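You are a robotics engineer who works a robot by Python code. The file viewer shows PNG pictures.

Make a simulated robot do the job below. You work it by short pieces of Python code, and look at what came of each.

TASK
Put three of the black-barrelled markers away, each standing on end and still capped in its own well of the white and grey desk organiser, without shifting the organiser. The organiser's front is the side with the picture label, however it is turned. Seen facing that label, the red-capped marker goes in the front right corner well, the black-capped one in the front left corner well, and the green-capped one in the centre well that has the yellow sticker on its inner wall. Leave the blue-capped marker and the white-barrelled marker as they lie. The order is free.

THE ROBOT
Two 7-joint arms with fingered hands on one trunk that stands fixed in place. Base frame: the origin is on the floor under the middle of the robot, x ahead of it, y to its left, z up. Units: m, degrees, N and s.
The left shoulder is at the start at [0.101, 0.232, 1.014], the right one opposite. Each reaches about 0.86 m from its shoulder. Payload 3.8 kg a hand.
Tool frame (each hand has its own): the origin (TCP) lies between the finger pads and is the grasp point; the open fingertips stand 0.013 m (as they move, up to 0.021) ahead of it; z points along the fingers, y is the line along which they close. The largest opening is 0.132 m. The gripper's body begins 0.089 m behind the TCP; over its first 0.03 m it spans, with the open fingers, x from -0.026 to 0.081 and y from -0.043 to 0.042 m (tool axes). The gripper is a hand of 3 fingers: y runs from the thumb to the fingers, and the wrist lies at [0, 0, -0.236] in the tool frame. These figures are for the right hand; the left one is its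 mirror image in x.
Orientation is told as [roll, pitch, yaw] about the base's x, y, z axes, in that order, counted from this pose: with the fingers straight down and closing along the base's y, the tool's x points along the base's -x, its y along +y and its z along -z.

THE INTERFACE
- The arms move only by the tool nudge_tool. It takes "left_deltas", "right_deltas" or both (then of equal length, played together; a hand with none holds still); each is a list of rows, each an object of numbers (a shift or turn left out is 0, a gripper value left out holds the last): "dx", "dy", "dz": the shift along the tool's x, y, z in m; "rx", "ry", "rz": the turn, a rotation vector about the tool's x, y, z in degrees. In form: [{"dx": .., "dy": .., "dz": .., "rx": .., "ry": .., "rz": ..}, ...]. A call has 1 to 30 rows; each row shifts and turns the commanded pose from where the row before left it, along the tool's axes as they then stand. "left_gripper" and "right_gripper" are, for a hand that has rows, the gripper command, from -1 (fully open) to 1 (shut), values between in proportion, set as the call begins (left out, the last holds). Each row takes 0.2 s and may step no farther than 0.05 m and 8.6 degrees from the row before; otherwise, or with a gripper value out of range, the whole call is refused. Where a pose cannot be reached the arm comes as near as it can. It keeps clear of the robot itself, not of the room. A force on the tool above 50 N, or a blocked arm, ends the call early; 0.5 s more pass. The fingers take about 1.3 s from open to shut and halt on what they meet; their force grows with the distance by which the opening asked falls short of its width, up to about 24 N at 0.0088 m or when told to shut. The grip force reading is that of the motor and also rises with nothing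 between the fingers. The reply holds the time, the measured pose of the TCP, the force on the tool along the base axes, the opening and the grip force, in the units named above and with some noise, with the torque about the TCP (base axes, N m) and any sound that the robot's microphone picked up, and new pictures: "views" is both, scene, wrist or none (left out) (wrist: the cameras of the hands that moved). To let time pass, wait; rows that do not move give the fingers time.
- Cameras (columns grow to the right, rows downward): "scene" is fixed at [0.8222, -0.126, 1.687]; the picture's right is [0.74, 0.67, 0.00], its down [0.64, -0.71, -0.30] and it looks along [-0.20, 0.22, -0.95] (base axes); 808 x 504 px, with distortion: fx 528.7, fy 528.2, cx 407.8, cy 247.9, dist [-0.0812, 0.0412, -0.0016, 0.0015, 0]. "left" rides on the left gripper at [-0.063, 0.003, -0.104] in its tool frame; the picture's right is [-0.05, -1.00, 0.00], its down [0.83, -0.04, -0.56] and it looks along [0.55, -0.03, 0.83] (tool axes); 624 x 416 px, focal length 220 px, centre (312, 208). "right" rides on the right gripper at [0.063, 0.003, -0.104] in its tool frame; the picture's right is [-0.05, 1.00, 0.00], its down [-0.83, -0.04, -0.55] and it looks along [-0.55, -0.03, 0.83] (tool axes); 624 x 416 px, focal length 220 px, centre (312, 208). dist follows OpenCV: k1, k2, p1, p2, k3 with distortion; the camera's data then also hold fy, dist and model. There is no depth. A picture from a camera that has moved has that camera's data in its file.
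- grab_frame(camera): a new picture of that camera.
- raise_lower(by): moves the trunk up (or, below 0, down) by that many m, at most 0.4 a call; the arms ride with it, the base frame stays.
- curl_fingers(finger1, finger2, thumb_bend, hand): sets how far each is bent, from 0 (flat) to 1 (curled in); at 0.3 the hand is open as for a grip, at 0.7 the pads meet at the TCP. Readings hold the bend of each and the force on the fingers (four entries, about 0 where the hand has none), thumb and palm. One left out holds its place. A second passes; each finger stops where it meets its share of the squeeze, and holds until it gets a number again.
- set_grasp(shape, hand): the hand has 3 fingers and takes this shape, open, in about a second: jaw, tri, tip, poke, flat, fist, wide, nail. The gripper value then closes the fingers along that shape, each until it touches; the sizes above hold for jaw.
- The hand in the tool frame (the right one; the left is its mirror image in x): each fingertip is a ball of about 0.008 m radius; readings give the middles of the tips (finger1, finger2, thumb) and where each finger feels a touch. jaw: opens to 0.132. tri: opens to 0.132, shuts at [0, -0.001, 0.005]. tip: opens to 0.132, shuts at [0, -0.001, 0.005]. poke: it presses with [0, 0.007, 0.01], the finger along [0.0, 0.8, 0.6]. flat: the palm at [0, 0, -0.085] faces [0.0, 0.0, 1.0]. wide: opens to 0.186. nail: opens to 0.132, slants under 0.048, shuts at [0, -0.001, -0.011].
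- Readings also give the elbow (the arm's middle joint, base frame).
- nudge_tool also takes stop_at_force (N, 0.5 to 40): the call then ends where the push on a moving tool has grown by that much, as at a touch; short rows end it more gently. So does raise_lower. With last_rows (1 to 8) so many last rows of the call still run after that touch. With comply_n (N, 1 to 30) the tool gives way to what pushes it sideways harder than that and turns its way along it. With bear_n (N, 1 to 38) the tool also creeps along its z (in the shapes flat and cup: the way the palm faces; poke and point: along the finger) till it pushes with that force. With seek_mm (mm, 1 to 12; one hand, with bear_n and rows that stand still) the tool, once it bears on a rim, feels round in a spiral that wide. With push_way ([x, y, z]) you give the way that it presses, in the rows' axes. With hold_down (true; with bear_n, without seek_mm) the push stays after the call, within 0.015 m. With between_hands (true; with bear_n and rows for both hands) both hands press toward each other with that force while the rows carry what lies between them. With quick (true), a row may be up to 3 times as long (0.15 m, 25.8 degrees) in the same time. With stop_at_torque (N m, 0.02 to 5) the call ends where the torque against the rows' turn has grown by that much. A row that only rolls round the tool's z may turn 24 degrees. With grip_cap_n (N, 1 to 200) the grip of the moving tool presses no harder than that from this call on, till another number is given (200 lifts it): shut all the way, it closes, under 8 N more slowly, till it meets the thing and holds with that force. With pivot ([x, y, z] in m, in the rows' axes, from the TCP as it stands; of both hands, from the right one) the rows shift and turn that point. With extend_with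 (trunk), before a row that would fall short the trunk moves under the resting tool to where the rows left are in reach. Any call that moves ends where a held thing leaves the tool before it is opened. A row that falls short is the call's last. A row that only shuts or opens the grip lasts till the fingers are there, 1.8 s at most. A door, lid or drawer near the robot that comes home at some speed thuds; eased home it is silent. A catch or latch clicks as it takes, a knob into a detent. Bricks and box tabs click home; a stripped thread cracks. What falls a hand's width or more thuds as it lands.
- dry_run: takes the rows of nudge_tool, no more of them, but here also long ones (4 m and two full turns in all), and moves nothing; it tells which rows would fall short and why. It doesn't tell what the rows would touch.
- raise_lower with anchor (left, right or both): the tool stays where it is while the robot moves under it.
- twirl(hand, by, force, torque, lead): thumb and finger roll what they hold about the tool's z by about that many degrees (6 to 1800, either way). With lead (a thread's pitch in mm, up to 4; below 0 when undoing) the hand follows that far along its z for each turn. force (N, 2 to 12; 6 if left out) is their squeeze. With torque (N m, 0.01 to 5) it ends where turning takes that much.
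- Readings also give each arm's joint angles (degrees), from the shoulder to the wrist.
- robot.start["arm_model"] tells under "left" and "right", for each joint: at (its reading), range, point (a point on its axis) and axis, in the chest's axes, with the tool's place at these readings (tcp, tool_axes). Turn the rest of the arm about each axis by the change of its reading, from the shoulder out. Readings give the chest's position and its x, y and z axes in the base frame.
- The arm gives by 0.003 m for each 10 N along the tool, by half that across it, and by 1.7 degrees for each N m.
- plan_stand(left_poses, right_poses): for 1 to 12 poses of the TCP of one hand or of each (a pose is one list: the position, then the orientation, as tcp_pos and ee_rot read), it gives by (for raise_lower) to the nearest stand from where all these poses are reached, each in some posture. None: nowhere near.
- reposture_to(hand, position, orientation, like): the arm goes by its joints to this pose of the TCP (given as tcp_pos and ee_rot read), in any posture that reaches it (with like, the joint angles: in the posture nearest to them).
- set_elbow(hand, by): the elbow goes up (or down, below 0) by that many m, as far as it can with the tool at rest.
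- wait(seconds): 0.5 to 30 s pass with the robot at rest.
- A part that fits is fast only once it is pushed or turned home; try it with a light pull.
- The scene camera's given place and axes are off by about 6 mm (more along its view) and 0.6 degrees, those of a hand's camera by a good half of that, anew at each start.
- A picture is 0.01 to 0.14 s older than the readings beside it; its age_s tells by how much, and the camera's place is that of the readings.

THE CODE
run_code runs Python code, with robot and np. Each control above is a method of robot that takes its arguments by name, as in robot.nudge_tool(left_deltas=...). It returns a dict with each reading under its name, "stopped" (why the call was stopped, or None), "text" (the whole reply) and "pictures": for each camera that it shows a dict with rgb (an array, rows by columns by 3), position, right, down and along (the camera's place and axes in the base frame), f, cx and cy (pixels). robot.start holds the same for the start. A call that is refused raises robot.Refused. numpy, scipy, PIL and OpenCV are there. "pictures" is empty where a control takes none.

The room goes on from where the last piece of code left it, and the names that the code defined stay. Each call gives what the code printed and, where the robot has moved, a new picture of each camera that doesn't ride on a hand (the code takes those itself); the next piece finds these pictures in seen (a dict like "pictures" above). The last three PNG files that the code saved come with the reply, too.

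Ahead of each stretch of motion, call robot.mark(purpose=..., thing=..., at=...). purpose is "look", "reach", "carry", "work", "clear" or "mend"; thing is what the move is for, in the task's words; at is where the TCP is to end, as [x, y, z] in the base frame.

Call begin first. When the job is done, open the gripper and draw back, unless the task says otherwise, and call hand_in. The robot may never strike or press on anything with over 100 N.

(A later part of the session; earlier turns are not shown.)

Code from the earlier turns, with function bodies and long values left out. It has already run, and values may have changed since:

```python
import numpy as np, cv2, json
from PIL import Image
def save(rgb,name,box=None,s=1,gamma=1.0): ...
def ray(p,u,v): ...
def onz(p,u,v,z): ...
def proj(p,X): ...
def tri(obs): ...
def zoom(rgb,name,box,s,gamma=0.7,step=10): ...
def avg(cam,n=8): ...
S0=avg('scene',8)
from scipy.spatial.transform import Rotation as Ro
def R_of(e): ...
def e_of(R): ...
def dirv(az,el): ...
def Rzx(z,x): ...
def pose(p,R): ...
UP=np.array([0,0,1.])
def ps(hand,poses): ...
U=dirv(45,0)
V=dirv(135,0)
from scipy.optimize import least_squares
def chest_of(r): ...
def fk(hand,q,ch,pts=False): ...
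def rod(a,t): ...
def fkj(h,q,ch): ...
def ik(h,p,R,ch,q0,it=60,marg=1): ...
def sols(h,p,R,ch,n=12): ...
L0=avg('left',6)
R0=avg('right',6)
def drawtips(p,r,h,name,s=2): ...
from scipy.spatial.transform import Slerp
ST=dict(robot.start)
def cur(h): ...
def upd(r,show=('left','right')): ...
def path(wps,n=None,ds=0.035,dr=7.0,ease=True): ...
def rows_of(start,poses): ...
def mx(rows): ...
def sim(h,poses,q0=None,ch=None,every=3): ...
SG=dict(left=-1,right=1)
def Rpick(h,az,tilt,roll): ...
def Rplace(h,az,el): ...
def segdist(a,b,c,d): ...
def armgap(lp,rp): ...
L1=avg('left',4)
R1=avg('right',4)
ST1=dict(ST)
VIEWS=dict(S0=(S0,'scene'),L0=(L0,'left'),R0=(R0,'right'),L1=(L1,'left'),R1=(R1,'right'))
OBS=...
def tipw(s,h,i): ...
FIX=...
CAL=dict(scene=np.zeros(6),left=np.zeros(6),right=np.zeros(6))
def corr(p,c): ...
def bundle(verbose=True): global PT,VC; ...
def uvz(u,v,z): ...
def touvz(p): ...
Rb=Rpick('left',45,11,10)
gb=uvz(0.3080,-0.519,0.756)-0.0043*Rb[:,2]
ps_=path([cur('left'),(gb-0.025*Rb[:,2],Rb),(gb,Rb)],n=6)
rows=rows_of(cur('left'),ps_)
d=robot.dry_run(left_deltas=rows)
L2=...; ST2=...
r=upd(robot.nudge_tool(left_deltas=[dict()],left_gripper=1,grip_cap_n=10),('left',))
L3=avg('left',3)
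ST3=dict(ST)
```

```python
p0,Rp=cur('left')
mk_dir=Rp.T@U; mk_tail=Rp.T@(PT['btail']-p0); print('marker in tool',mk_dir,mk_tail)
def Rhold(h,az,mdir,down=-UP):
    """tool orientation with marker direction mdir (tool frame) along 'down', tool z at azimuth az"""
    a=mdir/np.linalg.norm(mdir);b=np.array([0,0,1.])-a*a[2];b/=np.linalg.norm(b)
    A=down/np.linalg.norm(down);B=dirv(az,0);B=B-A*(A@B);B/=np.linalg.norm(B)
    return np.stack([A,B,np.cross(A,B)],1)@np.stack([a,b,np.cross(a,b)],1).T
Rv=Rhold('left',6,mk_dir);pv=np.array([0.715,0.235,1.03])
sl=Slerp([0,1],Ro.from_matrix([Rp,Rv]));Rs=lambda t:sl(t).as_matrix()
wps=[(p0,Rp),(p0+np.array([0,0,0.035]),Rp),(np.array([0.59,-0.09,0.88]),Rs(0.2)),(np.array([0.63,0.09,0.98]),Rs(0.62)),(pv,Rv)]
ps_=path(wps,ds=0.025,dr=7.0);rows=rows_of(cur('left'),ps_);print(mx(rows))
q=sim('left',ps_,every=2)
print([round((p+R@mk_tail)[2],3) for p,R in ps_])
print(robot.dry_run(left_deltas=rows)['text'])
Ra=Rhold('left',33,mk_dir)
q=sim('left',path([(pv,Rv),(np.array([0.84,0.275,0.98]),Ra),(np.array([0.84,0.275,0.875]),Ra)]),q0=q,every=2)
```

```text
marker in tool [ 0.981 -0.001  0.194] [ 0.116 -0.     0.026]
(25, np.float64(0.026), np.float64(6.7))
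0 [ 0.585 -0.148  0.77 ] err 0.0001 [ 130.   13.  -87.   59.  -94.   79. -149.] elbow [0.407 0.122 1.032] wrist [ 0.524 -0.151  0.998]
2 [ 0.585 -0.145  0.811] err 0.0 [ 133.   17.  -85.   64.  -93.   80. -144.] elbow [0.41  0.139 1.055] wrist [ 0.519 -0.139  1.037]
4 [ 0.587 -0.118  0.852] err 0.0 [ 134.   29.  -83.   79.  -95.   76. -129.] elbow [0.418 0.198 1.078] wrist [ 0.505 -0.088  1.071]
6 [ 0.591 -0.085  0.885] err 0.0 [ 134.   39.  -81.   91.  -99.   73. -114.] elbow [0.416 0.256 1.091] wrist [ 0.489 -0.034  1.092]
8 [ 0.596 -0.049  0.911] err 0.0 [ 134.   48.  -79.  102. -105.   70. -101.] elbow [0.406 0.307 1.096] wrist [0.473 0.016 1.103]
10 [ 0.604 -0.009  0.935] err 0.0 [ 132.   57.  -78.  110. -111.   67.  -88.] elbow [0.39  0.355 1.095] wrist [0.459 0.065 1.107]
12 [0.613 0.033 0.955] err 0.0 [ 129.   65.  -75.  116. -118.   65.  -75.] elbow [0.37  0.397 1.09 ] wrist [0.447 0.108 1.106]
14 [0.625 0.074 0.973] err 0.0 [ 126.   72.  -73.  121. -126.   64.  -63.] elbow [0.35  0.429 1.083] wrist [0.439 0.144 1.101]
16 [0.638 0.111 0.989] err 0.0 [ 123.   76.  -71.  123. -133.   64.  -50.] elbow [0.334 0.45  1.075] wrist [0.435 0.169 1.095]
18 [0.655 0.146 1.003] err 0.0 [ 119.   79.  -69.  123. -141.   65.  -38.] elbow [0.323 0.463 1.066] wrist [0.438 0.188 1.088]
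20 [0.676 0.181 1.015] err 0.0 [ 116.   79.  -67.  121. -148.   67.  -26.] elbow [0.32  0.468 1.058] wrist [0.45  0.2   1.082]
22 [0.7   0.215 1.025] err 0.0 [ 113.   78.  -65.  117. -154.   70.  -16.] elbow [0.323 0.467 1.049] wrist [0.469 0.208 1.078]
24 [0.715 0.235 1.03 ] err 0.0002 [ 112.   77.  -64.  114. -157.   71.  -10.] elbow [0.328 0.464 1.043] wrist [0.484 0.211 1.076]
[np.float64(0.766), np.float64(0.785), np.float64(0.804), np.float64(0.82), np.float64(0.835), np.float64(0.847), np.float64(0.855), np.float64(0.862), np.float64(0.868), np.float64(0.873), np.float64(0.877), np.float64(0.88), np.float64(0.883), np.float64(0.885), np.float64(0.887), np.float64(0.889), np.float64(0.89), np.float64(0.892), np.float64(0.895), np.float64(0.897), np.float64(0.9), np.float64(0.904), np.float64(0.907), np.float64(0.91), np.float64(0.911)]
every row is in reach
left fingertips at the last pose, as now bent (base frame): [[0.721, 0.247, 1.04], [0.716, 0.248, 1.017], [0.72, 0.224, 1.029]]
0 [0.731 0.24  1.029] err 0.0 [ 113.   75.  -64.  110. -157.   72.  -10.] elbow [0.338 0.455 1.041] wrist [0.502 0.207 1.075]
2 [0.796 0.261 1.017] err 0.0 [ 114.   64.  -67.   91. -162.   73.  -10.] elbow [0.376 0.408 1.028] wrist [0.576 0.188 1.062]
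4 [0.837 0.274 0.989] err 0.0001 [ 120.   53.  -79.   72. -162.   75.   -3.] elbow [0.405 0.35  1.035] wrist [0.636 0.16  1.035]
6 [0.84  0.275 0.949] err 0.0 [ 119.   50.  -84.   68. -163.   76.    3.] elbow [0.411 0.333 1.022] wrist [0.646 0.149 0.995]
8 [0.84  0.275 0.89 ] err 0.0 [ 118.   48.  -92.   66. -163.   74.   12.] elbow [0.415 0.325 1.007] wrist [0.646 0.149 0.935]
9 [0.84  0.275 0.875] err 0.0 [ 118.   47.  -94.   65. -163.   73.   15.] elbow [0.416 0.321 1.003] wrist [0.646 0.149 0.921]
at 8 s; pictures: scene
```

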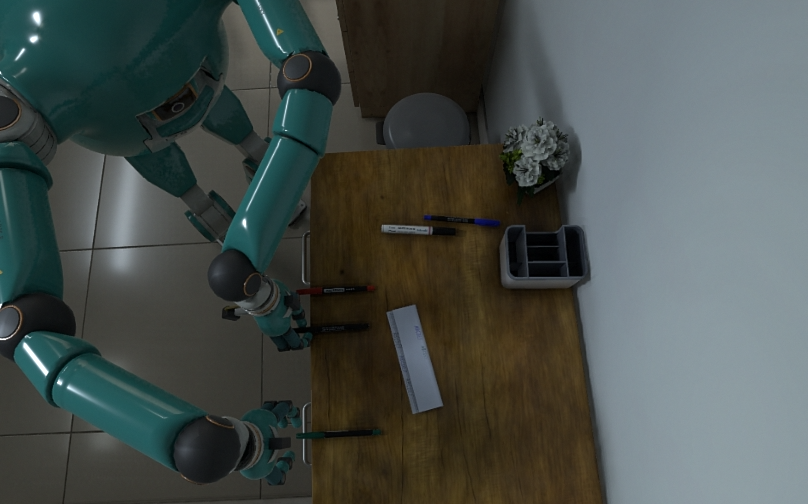

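```python
robot.mark(purpose='carry',thing='black-capped marker',at=[float(x) for x in pv])
r=upd(robot.nudge_tool(left_deltas=rows),('left',))
print(r.get('left_touch'))
L4=avg('left',6);ST4=dict(ST)
drawtips(corr(L4,'left'),ST,'left','a.png')
zoom(L4['rgb'],'b.png',(220,190,400,360),7,0.7)
```

```text
t 13.8 stopped: None
left [0.7158, 0.2356, 1.0298] [0.3, -79.0, 6.0] F [-0.5, 0.4, 0.2] w 0.0077 gf 10.0 ff [4.1, 5.3, 0.1, 0.0, 9.3, 0.0] 
   tips [[-0.0116, 0.0105, 0.0052], [0.0113, 0.0112, 0.0049], [0.0006, -0.0121, 0.0039]] q [109.3, 75.8, -61.2, 113.4, -157.8, 72.1, -10.5] elbow [0.3301, 0.4612, 1.0376]
chest [0.0546, -0.0016, 1.0039] [0.8446, 0.0, -0.5354]
[[-0.0114, 0.0059, 0.0037], [0.0103, 0.006, 0.0056], [0.0015, -0.0051, 0.0034]]
at 14 s; pictures: scene, a.png, b.png
```

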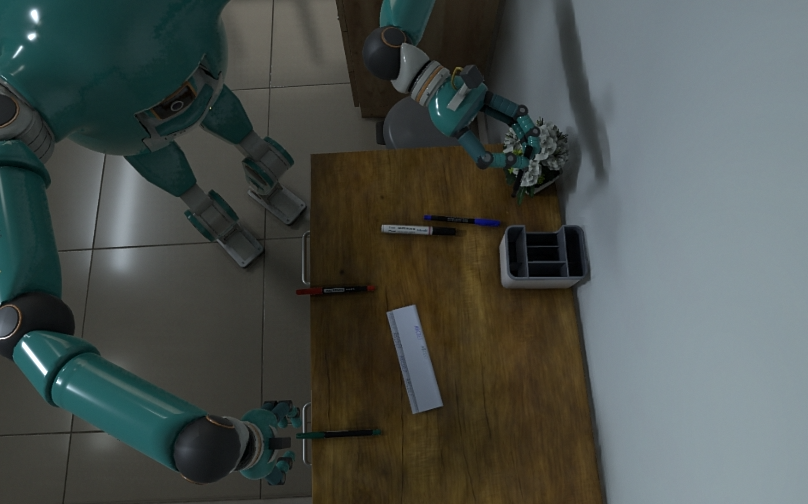

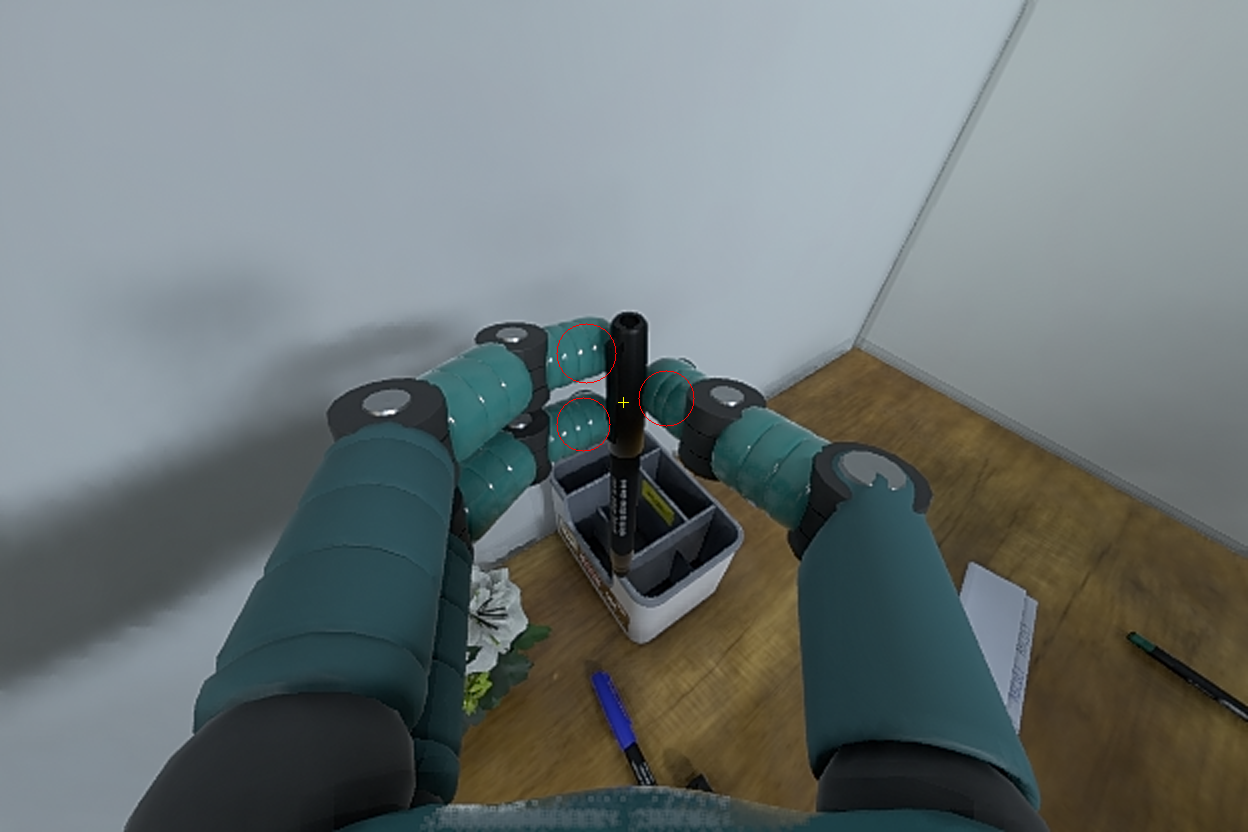

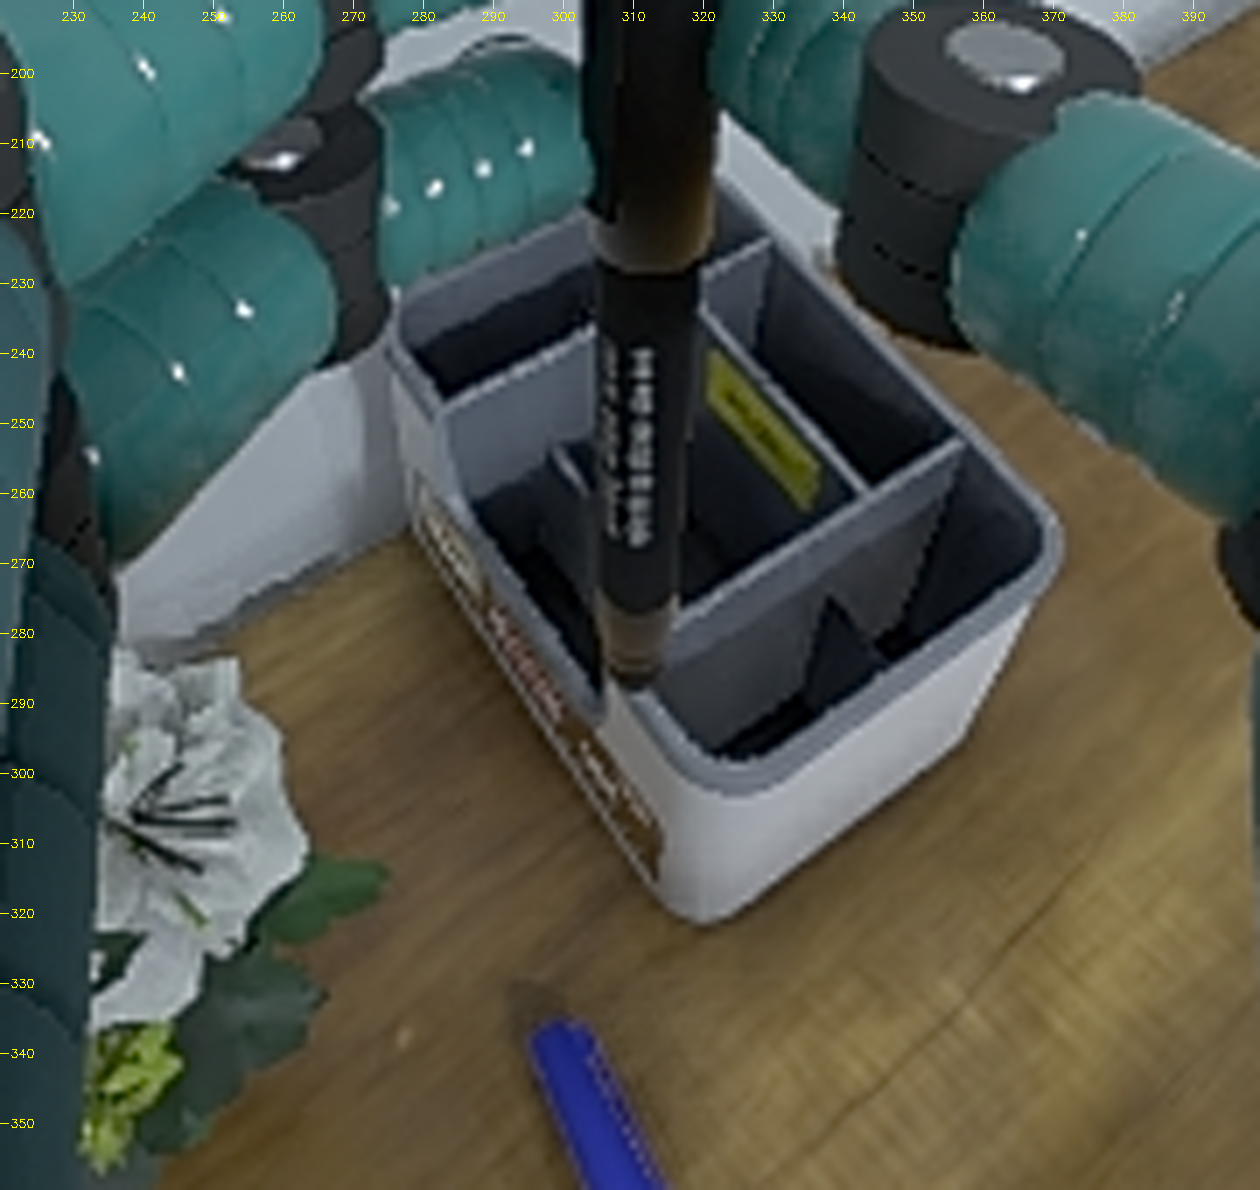

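```python
g=robot.grab_frame(camera='left');print(g.keys());print(g['text'][:300])
def camtool(p,s,h):
    t=np.array(s[h+'_tcp_pos']);R=R_of(s[h+'_ee_rot']);q=dict(p)
    q['position']=R.T@(p['position']-t)
    for k in('right','down','along'): q[k]=R.T@p[k]
    return q
for p,s in((L0,robot.start),(L1,ST1),(L2,ST2),(L3,ST3),(L4,ST4),(g['pictures']['left'],ST4)):
    q=camtool(p,s,'left');print(*[np.array2string(q[k],precision=4) for k in('position','right','down','along')])
VIEWS['L4']=(L4,'left');VIEWS['L2']=(L2,'left')
OBS['oB']['L4']=(282.7,248.3);OBS['oC']['L4']=(343,260.3)
OBS['oE']=dict(S0=(567.3,276.5),L4=(329.7,223.7));OBS['oF']=dict(S0=(528,277),L4=(357,252.3))
OBS['olow']=dict(S0=(521.5,262.5),L4=(338.5,275));OBS['omid']=dict(S0=(558,246),L4=(299,254));OBS['ofr']=dict(S0=(556,232.5),L4=(285.5,260.5))
OBS['blue']['L4']=(299.5,337);OBS['bcap']['L2']=(314.3,156.5);OBS['btail']['L2']=(306,289)
zoom(L4['rgb'],'a.png',(460,265,624,375),7,0.7)
S4=avg('scene',6);zoom(S4['rgb'],'b.png',(470,90,600,210),9,0.5)
zoom(L4['rgb'],'c.png',(270,145,380,330),7,0.45)
```

```text
dict_keys(['stopped', 'text', 'taken', 'pictures'])
taken
[-0.0624  0.0035 -0.1049] [-0.0528 -0.9986 -0.0007] [ 0.8306 -0.0435 -0.5553] [ 0.5544 -0.0298  0.8317]
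[-0.0622  0.0024 -0.1037] [-0.053  -0.9986  0.0002] [ 0.8285 -0.0441 -0.5582] [ 0.5575 -0.0294  0.8297]
[-0.0621  0.0014 -0.1041] [-0.0514 -0.9987  0.0021] [ 0.8308 -0.044  -0.5548] [ 0.5541 -0.0267  0.832 ]
[-0.0625  0.0018 -0.1027] [-0.0509 -0.9987 -0.0005] [ 0.8311 -0.042  -0.5546] [ 0.5538 -0.0287  0.8322]
[-0.0647  0.0018 -0.1037] [-0.0522 -0.9986 -0.0034] [ 0.8299 -0.0415 -0.5563] [ 0.5554 -0.0319  0.831 ]
[-0.0647  0.0018 -0.1037] [-0.0522 -0.9986 -0.0034] [ 0.8299 -0.0415 -0.5563] [ 0.5554 -0.0319  0.831 ]
at 14 s; pictures: a.png, b.png, c.png
```

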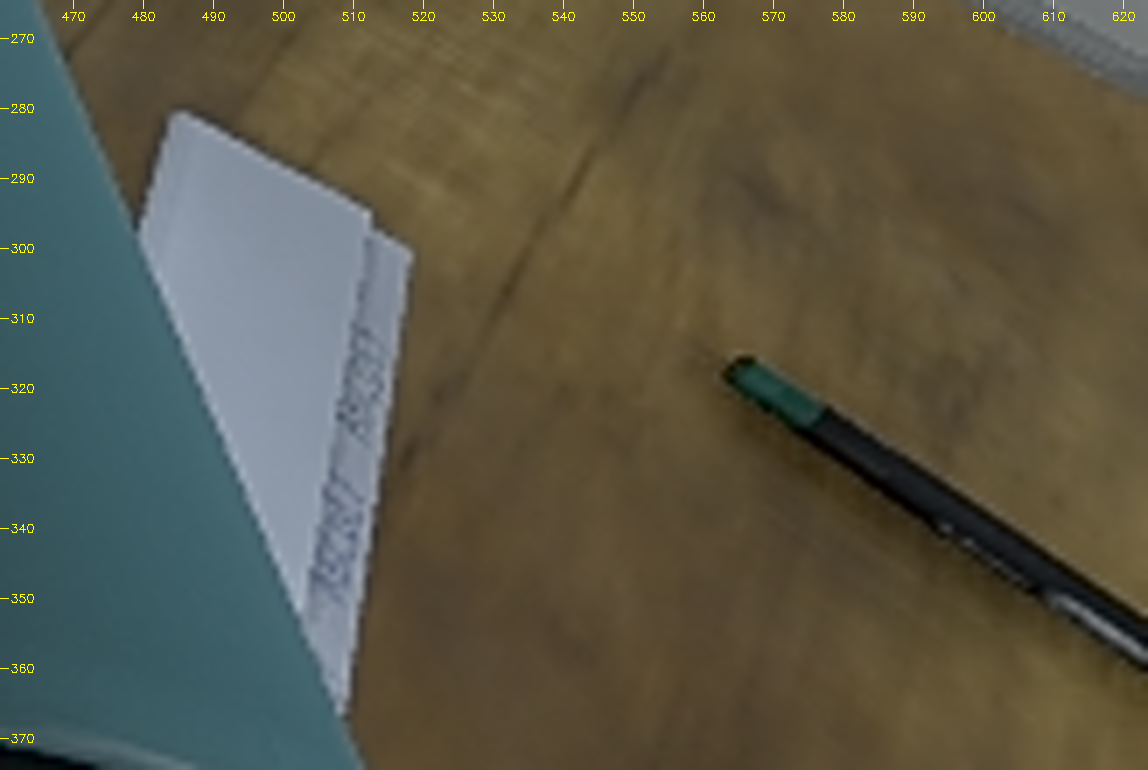

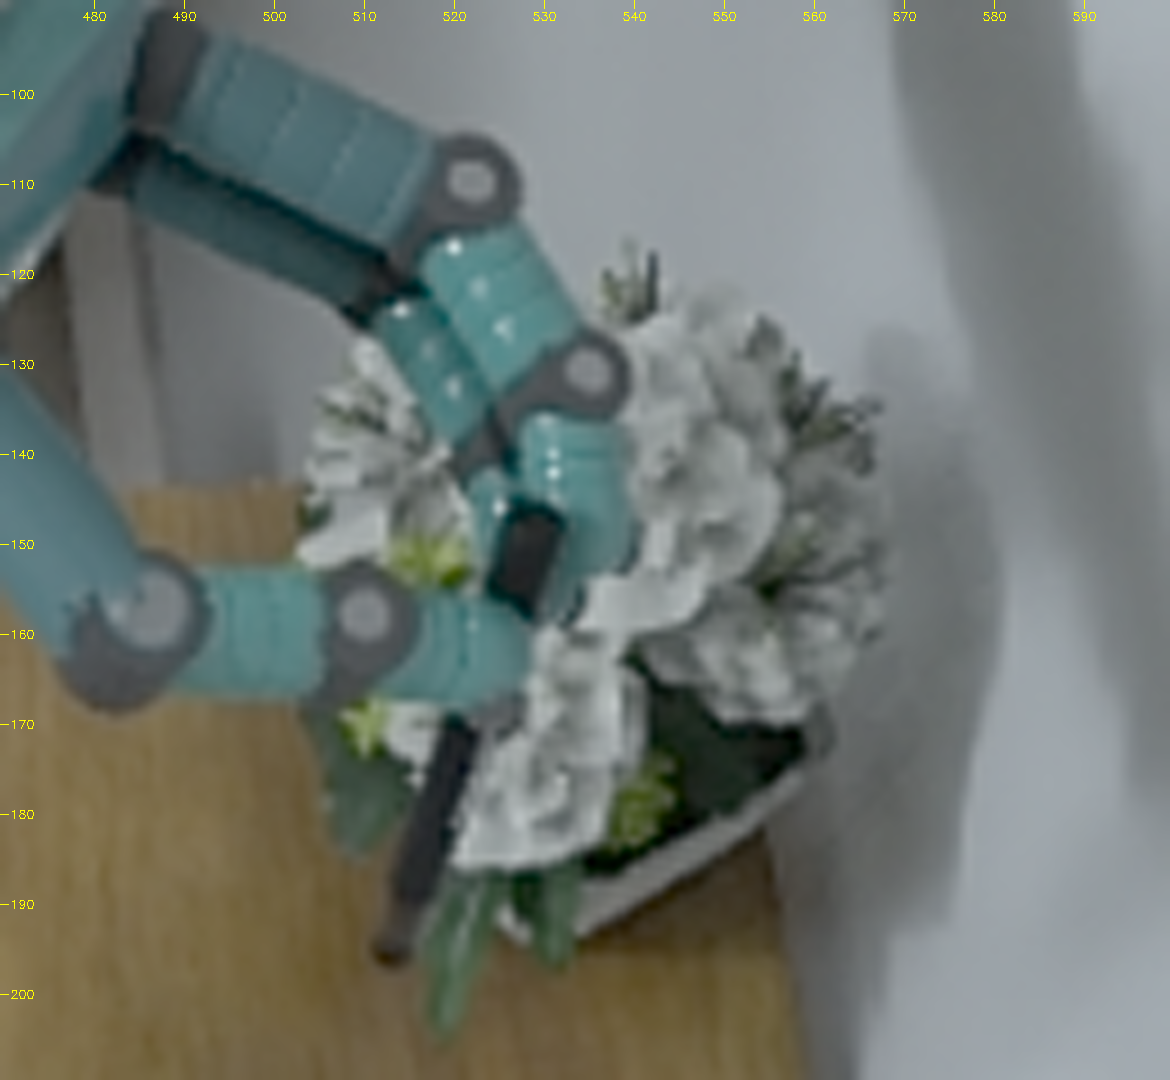

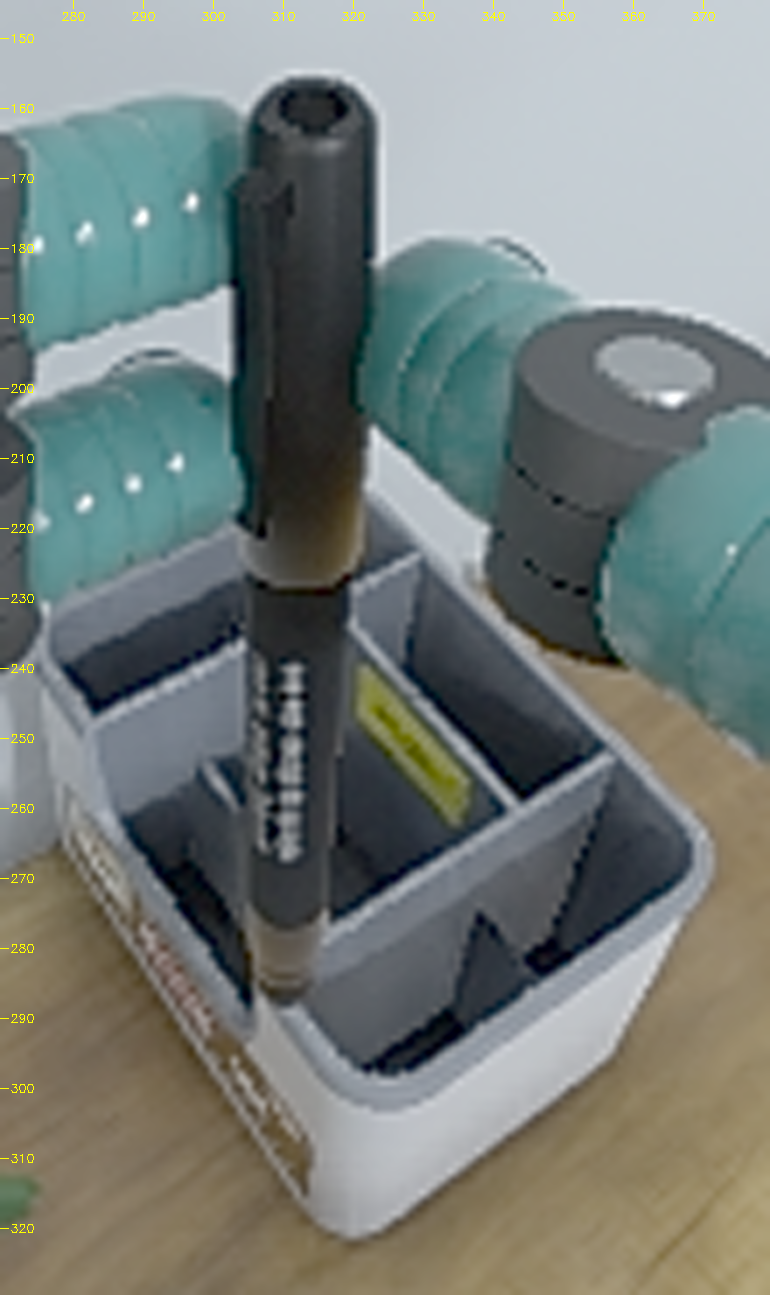

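```python
def mount(h):
    qs=[camtool(p,s,h) for p,s in (((L0,robot.start),(L1,ST1),(L2,ST2),(L3,ST3),(L4,ST4)) if h=='left' else ((R0,robot.start),(R1,ST1)))]
    M=Ro.from_matrix([np.stack([q['right'],q['down'],q['along']],1) for q in qs]).mean().as_matrix()
    return np.array([SG[h]*0.063,0.003,-0.104]),M
MT={h:mount(h) for h in SG}
def fix(p,s,h):
    t=np.array(s[h+'_tcp_pos']);R=R_of(s[h+'_ee_rot']);q=dict(p);q['position']=t+R@MT[h][0]
    q['right'],q['down'],q['along']=(R@MT[h][1]).T;return q
for n,p,s,h in (('L0',L0,robot.start,'left'),('L1',L1,ST1,'left'),('L2',L2,ST2,'left'),('L4',L4,ST4,'left'),('R0',R0,robot.start,'right'),('R1',R1,ST1,'right')):
    VIEWS[n]=(fix(p,s,h),h)
OBS['pd']['L4']=(484.5,280);OBS['pc']['L4']=(518.7,301);OBS['gtail']['L4']=(565,317.3)
OBS['m4tail']=dict(S0=(513,195),L4=(310,285.7));OBS['m4cap']=dict(S0=(529,148.5),L4=(314.3,160))
bundle()
p,R=cur('left');a=R.T@(PT['m4tail']-p);b=R.T@(PT['m4cap']-p);print(a,b,np.linalg.norm(a-b),(a-b)/np.linalg.norm(a-b))
```

```text
scene [ 2.5 -1.2  0.5] [ 0.16 -0.24  0.27]
left [-1.2  0.8  3. ] [ 0.02  0.18 -0.09]
right [ 1.7 -1.9 -4.7] [-0.25  0.38 -0.23]
bcap [ 0.5701 -0.164   0.7561] uv 0.2872 -0.5191 {'S0': 0.5, 'L0': 0.6, 'R0': 0.6, 'L1': 0.5, 'R1': 0.2, 'L2': 0.1}
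btail [ 0.6689 -0.0642  0.7563] uv 0.4275 -0.5184 {'S0': 0.6, 'R0': 0.3, 'L1': 0.3, 'R1': 0.3, 'L2': 0.2}
rcap [ 0.5291 -0.1053  0.7565] uv 0.2996 -0.4486 {'S0': 0.1, 'L0': 0.3, 'R0': 0.6, 'L1': 0.3}
rtail [ 0.6285 -0.0057  0.7558] uv 0.4403 -0.4485 {'S0': 0.9, 'L0': 0.2, 'R0': 0.8, 'L1': 0.6, 'R1': 0.1}
gcap [ 0.7054 -0.2817  0.7562] uv 0.2996 -0.6979 {'S0': 0.5, 'R0': 0.5, 'L1': 0.0, 'R1': 0.2}
gtail [ 0.8057 -0.1817  0.7554] uv 0.4413 -0.6982 {'S0': 0.3, 'R0': 0.4, 'R1': 0.3, 'L4': 0.3}
hA [ 0.7637 -0.3016  0.6699] uv 0.3267 -0.7533 {'L1': 0.1, 'R1': 0.3, 'R0': 0.6}
hB [ 0.6854 -0.2237  0.6705] uv 0.3265 -0.6428 {'L1': 0.1, 'R1': 0.3, 'R0': 0.6}
hC [ 0.5231 -0.0613  0.6705] uv 0.3265 -0.4132 {'L1': 0.1, 'R1': 0.1}
gap [ 0.6053 -0.1423  0.6199] uv 0.3274 -0.5286 {'L1': 0.2, 'R1': 0.6, 'R0': 1.2}
pa [ 0.6741 -0.0231  0.7503] uv 0.4603 -0.493 {'S0': 0.2, 'R0': 0.4, 'L1': 0.2, 'R1': 0.1}
pb [0.7038 0.0222 0.7518] uv 0.5133 -0.482 {'S0': 0.0, 'R0': 0.4, 'L1': 0.3}
pc [ 0.8261 -0.124   0.7501] uv 0.4965 -0.6719 {'S0': 0.1, 'R0': 0.4, 'R1': 0.1, 'L4': 0.3}
pd [ 0.8566 -0.0788  0.7519] uv 0.55 -0.6614 {'S0': 0.3, 'R0': 0.6, 'R1': 0.1, 'L4': 0.3}
blue [0.7196 0.2401 0.7579] uv 0.6787 -0.3391 {'S0': 1.1, 'R0': 0.3, 'L1': 0.5, 'R1': 0.9, 'L4': 0.4}
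white [0.5621 0.0865 0.7589] uv 0.4586 -0.3363 {'S0': 0.3, 'R1': 0.2, 'L0': 0.2}
corner [0.3533 0.1077 0.7584] uv 0.326 -0.1736 {'S0': 0.3, 'L0': 0.3}
oB [0.8139 0.2814 0.8322] uv 0.7745 -0.3766 {'S0': 0.2, 'R0': 0.3, 'L1': 0.4, 'L4': 0.2}
oA [0.764  0.2356 0.8327] uv 0.7068 -0.3736 {'S0': 0.5, 'R0': 0.4}
oC [0.8076 0.1897 0.8315] uv 0.7052 -0.4369 {'S0': 0.5, 'R0': 0.2, 'L1': 1.3, 'L4': 0.5}
oD [0.8561 0.2343 0.8313] uv 0.771 -0.4396 {'S0': 0.4, 'R0': 0.2, 'L1': 0.3}
oE [0.874  0.2138 0.8325] uv 0.7692 -0.4669 {'S0': 0.2, 'L4': 0.2}
oF [0.8249 0.1694 0.8311] uv 0.7031 -0.4635 {'S0': 0.0, 'L4': 0.0}
olow [0.8002 0.1926 0.801 ] uv 0.702 -0.4297 {'S0': 0.1, 'L4': 0.1}
omid [0.8295 0.2592 0.7997] uv 0.7698 -0.4033 {'S0': 0.6, 'L4': 0.5}
ofr [0.8122 0.2773 0.8019] uv 0.7704 -0.3783 {'S0': 0.2, 'L4': 0.1}
m4tail [0.7237 0.2324 0.9106] uv 0.6761 -0.3474 {'S0': 0.3, 'L4': 0.1}
m4cap [0.7163 0.2361 1.0524] uv 0.6734 -0.3396 {'S0': 0.5, 'L4': 0.1}
[('L1', array([-1.9, -1.4])), ('L1', array([-0.1, -0.2])), ('L1', array([0.4, 1. ])), ('R1', array([ 0.5, -0.4])), ('R1', array([-1.3, -0.2])), ('R1', array([0.8, 2.5]))]
[ 0.116 -0.004  0.03 ] [-0.022  0.    -0.004] 0.14204568614940155 [ 0.971 -0.033  0.239]
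at 14 s; pictures: none, as the robot has not moved
```

```python
OA=dirv(42.4,0);OB=dirv(132.4,0);OO=(PT['oC']+PT['oD'])/2;OO[2]=0
def ow(a,b,z): return OO+a*OA+b*OB+z*UP
def too(p): return np.array([(p-OO)@OA,(p-OO)@OB,p[2]])
for n in PT:
    if n[0]=='o': print(n,np.array2string(too(PT[n]),precision=4))
def rect(cam,rgb,z,name,ar=(-0.09,0.11),br=(-0.05,0.085),s=6000,gamma=0.5,marks=()):
    A,B=np.meshgrid(np.arange(ar[0],ar[1],1/s),np.arange(br[1],br[0],-1/s))
    X=OO+A[...,None]*OA+B[...,None]*OB+z*UP
    uv=proj(cam,X.reshape(-1,3)).reshape(*A.shape,2).astype(np.float32)
    im=cv2.remap((255*(rgb/255.)**gamma).astype(np.uint8),uv[...,0],uv[...,1],cv2.INTER_CUBIC)
    for a in np.arange(np.ceil(ar[0]*100),ar[1]*100):
        x=int((a/100-ar[0])*s);cv2.putText(im,str(int(a*10)),(x-10,12),0,0.4,(255,255,0),1)
        for b in np.arange(np.ceil(br[0]*100),br[1]*100):
            y=int((br[1]-b/100)*s);cv2.circle(im,(x,y),1,(255,255,0),-1)
            if a==np.ceil(ar[0]*100): cv2.putText(im,str(int(b*10)),(2,y+4),0,0.4,(255,255,0),1)
    for a,b in marks: cv2.circle(im,(int((a-ar[0])*s),int((br[1]-b)*s)),int(0.006*s),(255,0,0),1)
    Image.fromarray(im).save(name)
rect(VC['S0'],S0['rgb'],0.832,'a.png');rect(VC['L4'],L4['rgb'],0.832,'b.png')
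for uv in ((561,222),(572,290)): print('desk back',touvz(onz(VC['S0'],*uv,0.75)))
print('wall?',[touvz(onz(VC['S0'],565,220,z)) for z in (0.75,)])
```

```text
oB [0.0335 0.0633 0.8322]
oA [-0.0342  0.0632  0.8327]
oC [-0.0329 -0.0001  0.8315]
oD [0.0329 0.0001 0.8313]
oE [ 0.0323 -0.0271  0.8325]
oF [-0.0339 -0.0268  0.8311]
olow [-0.0365  0.007   0.801 ]
omid [0.0301 0.0364 0.7997]
ofr [0.0295 0.0614 0.8019]
desk back [ 0.799 -0.341  0.75 ]
desk back [ 0.8   -0.473  0.75 ]
wall? [array([ 0.807, -0.337,  0.75 ])]
at 14 s; pictures: a.png, b.png
```

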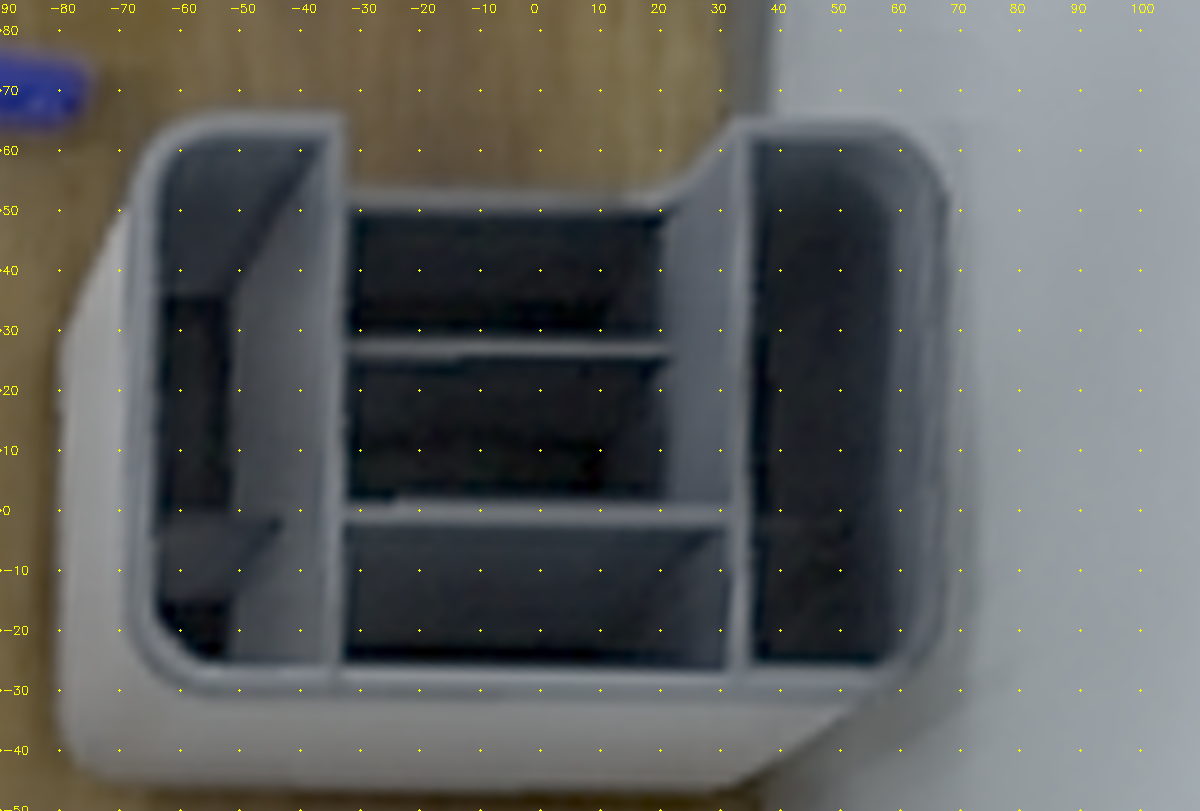

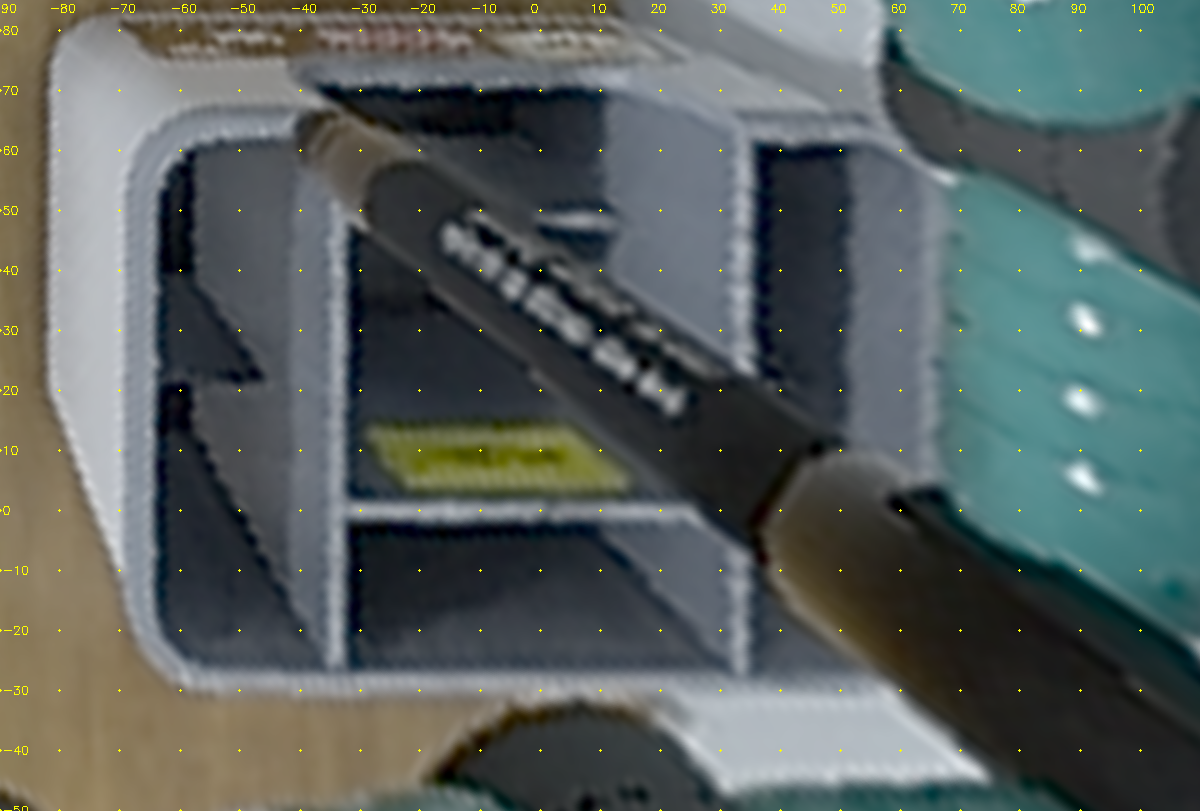

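```python
zoom(L4['rgb'],'a.png',(370,90,500,220),8,0.9)
zoom(R1['rgb'],'b.png',(210,300,300,390),10,1.2)
zoom(R0['rgb'],'c.png',(320,310,410,390),10,1.2)
```

```text
at 14 s; pictures: a.png, b.png, c.png
```

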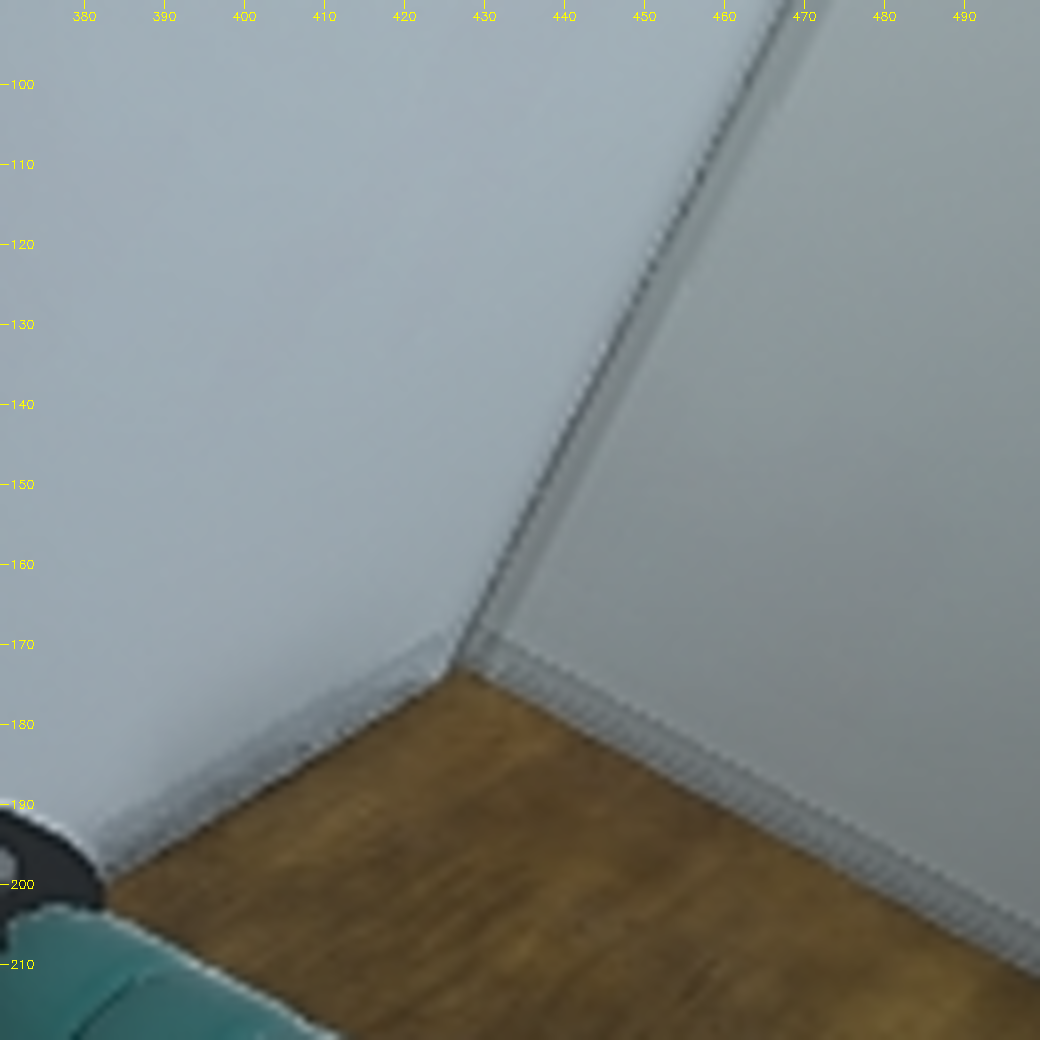

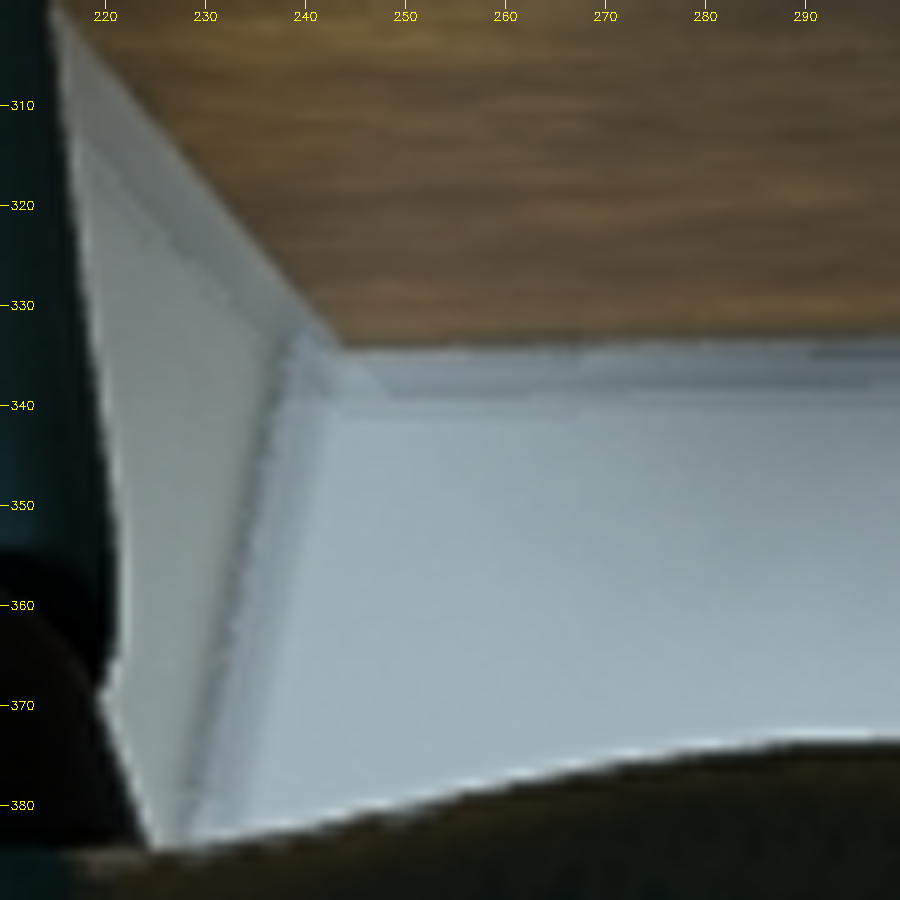

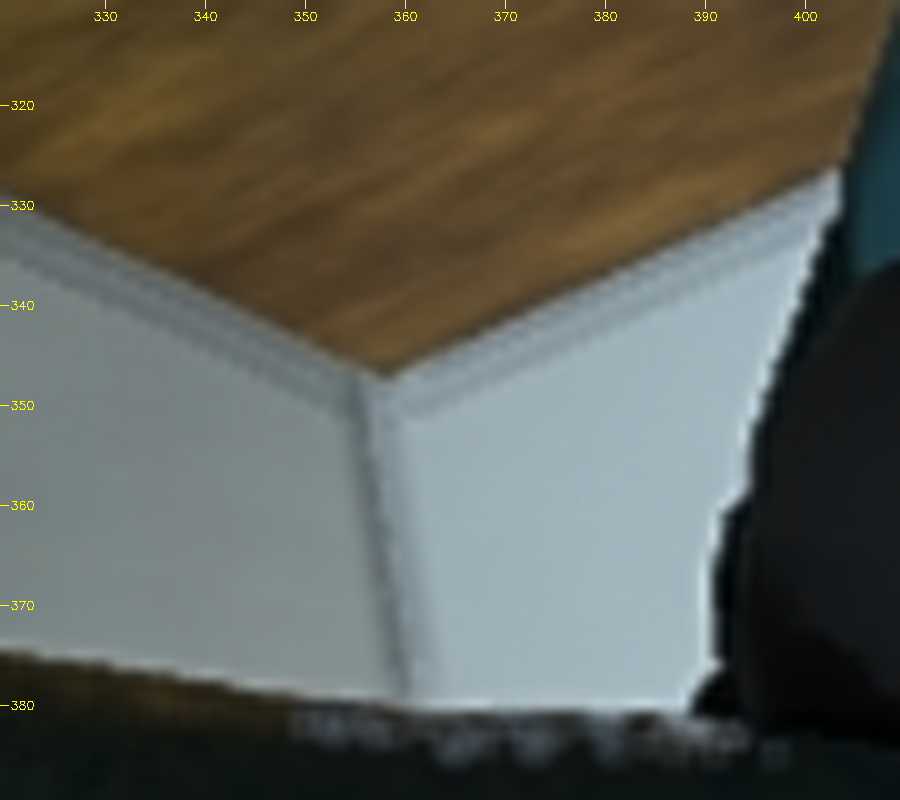

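```python
A=[];b=[]
for v,uvs in dict(L4=[(427,170),(462,100)],R1=[(237,340),(228.3,380)],R0=[(355.5,352),(359.5,378)]).items():
    for uv in uvs:
        o,d=ray(VC[v],*uv);n=np.array([-d[1],d[0]]);n/=np.linalg.norm(n);A.append(n);b.append(n@o[:2])
c=np.linalg.lstsq(np.array(A),np.array(b),rcond=None)[0];print('room corner',touvz(np.r_[c,0]),np.array(A)@c-b)
print('desk corner',touvz(tri([(VC['L4'],427.5,173),(VC['R1'],243.7,334.3),(VC['R0'],358,347.3)])[0]))
mk_tail=np.array([0.116,-0.003,0.030]);mk_dir=np.array([0.971,-0.027,0.239]);mk_dir/=np.linalg.norm(mk_dir)
Ra=Rhold('left',34,mk_dir)
tail1=ow(0.048,0.040,0.853)
pa=tail1-Ra@mk_tail;print(pa,touvz(pa),e_of(Ra))
p0,Rp=cur('left')
ps_=path([(p0,Rp),(pa+np.array([-0.045,-0.02,0.03]),Slerp([0,1],Ro.from_matrix([Rp,Ra]))(0.7).as_matrix()),(pa,Ra)],ds=0.02,dr=5)
rows=rows_of(cur('left'),ps_);print(mx(rows));print([too(p+R@mk_tail) for p,R in ps_])
down=rows_of(ps_[-1],path([ps_[-1],(pa-0.1*UP,Ra)],n=4))
print(robot.dry_run(left_deltas=rows+down)['text'])
```

```text
room corner [ 0.811 -0.908  0.   ] [-0.    -0.001 -0.002 -0.001  0.002  0.002]
desk corner [ 0.8   -0.889  0.748]
[0.839 0.273 0.973] [ 0.786 -0.4    0.973] [  6.445 -76.088  27.362]
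(10, np.float64(0.017), np.float64(3.9))
[array([-0.06 ,  0.085,  0.909]), array([-0.049,  0.079,  0.905]), array([-0.035,  0.071,  0.9  ]), array([-0.022,  0.064,  0.895]), array([-0.008,  0.058,  0.888]), array([0.005, 0.053, 0.882]), array([0.018, 0.048, 0.874]), array([0.032, 0.044, 0.865]), array([0.043, 0.041, 0.857]), array([0.048, 0.04 , 0.853])]
every row is in reach
left fingertips at the last pose, as now bent (base frame): [[0.839, 0.285, 0.883], [0.833, 0.283, 0.859], [0.848, 0.264, 0.871]]
at 14 s; pictures: scene
```

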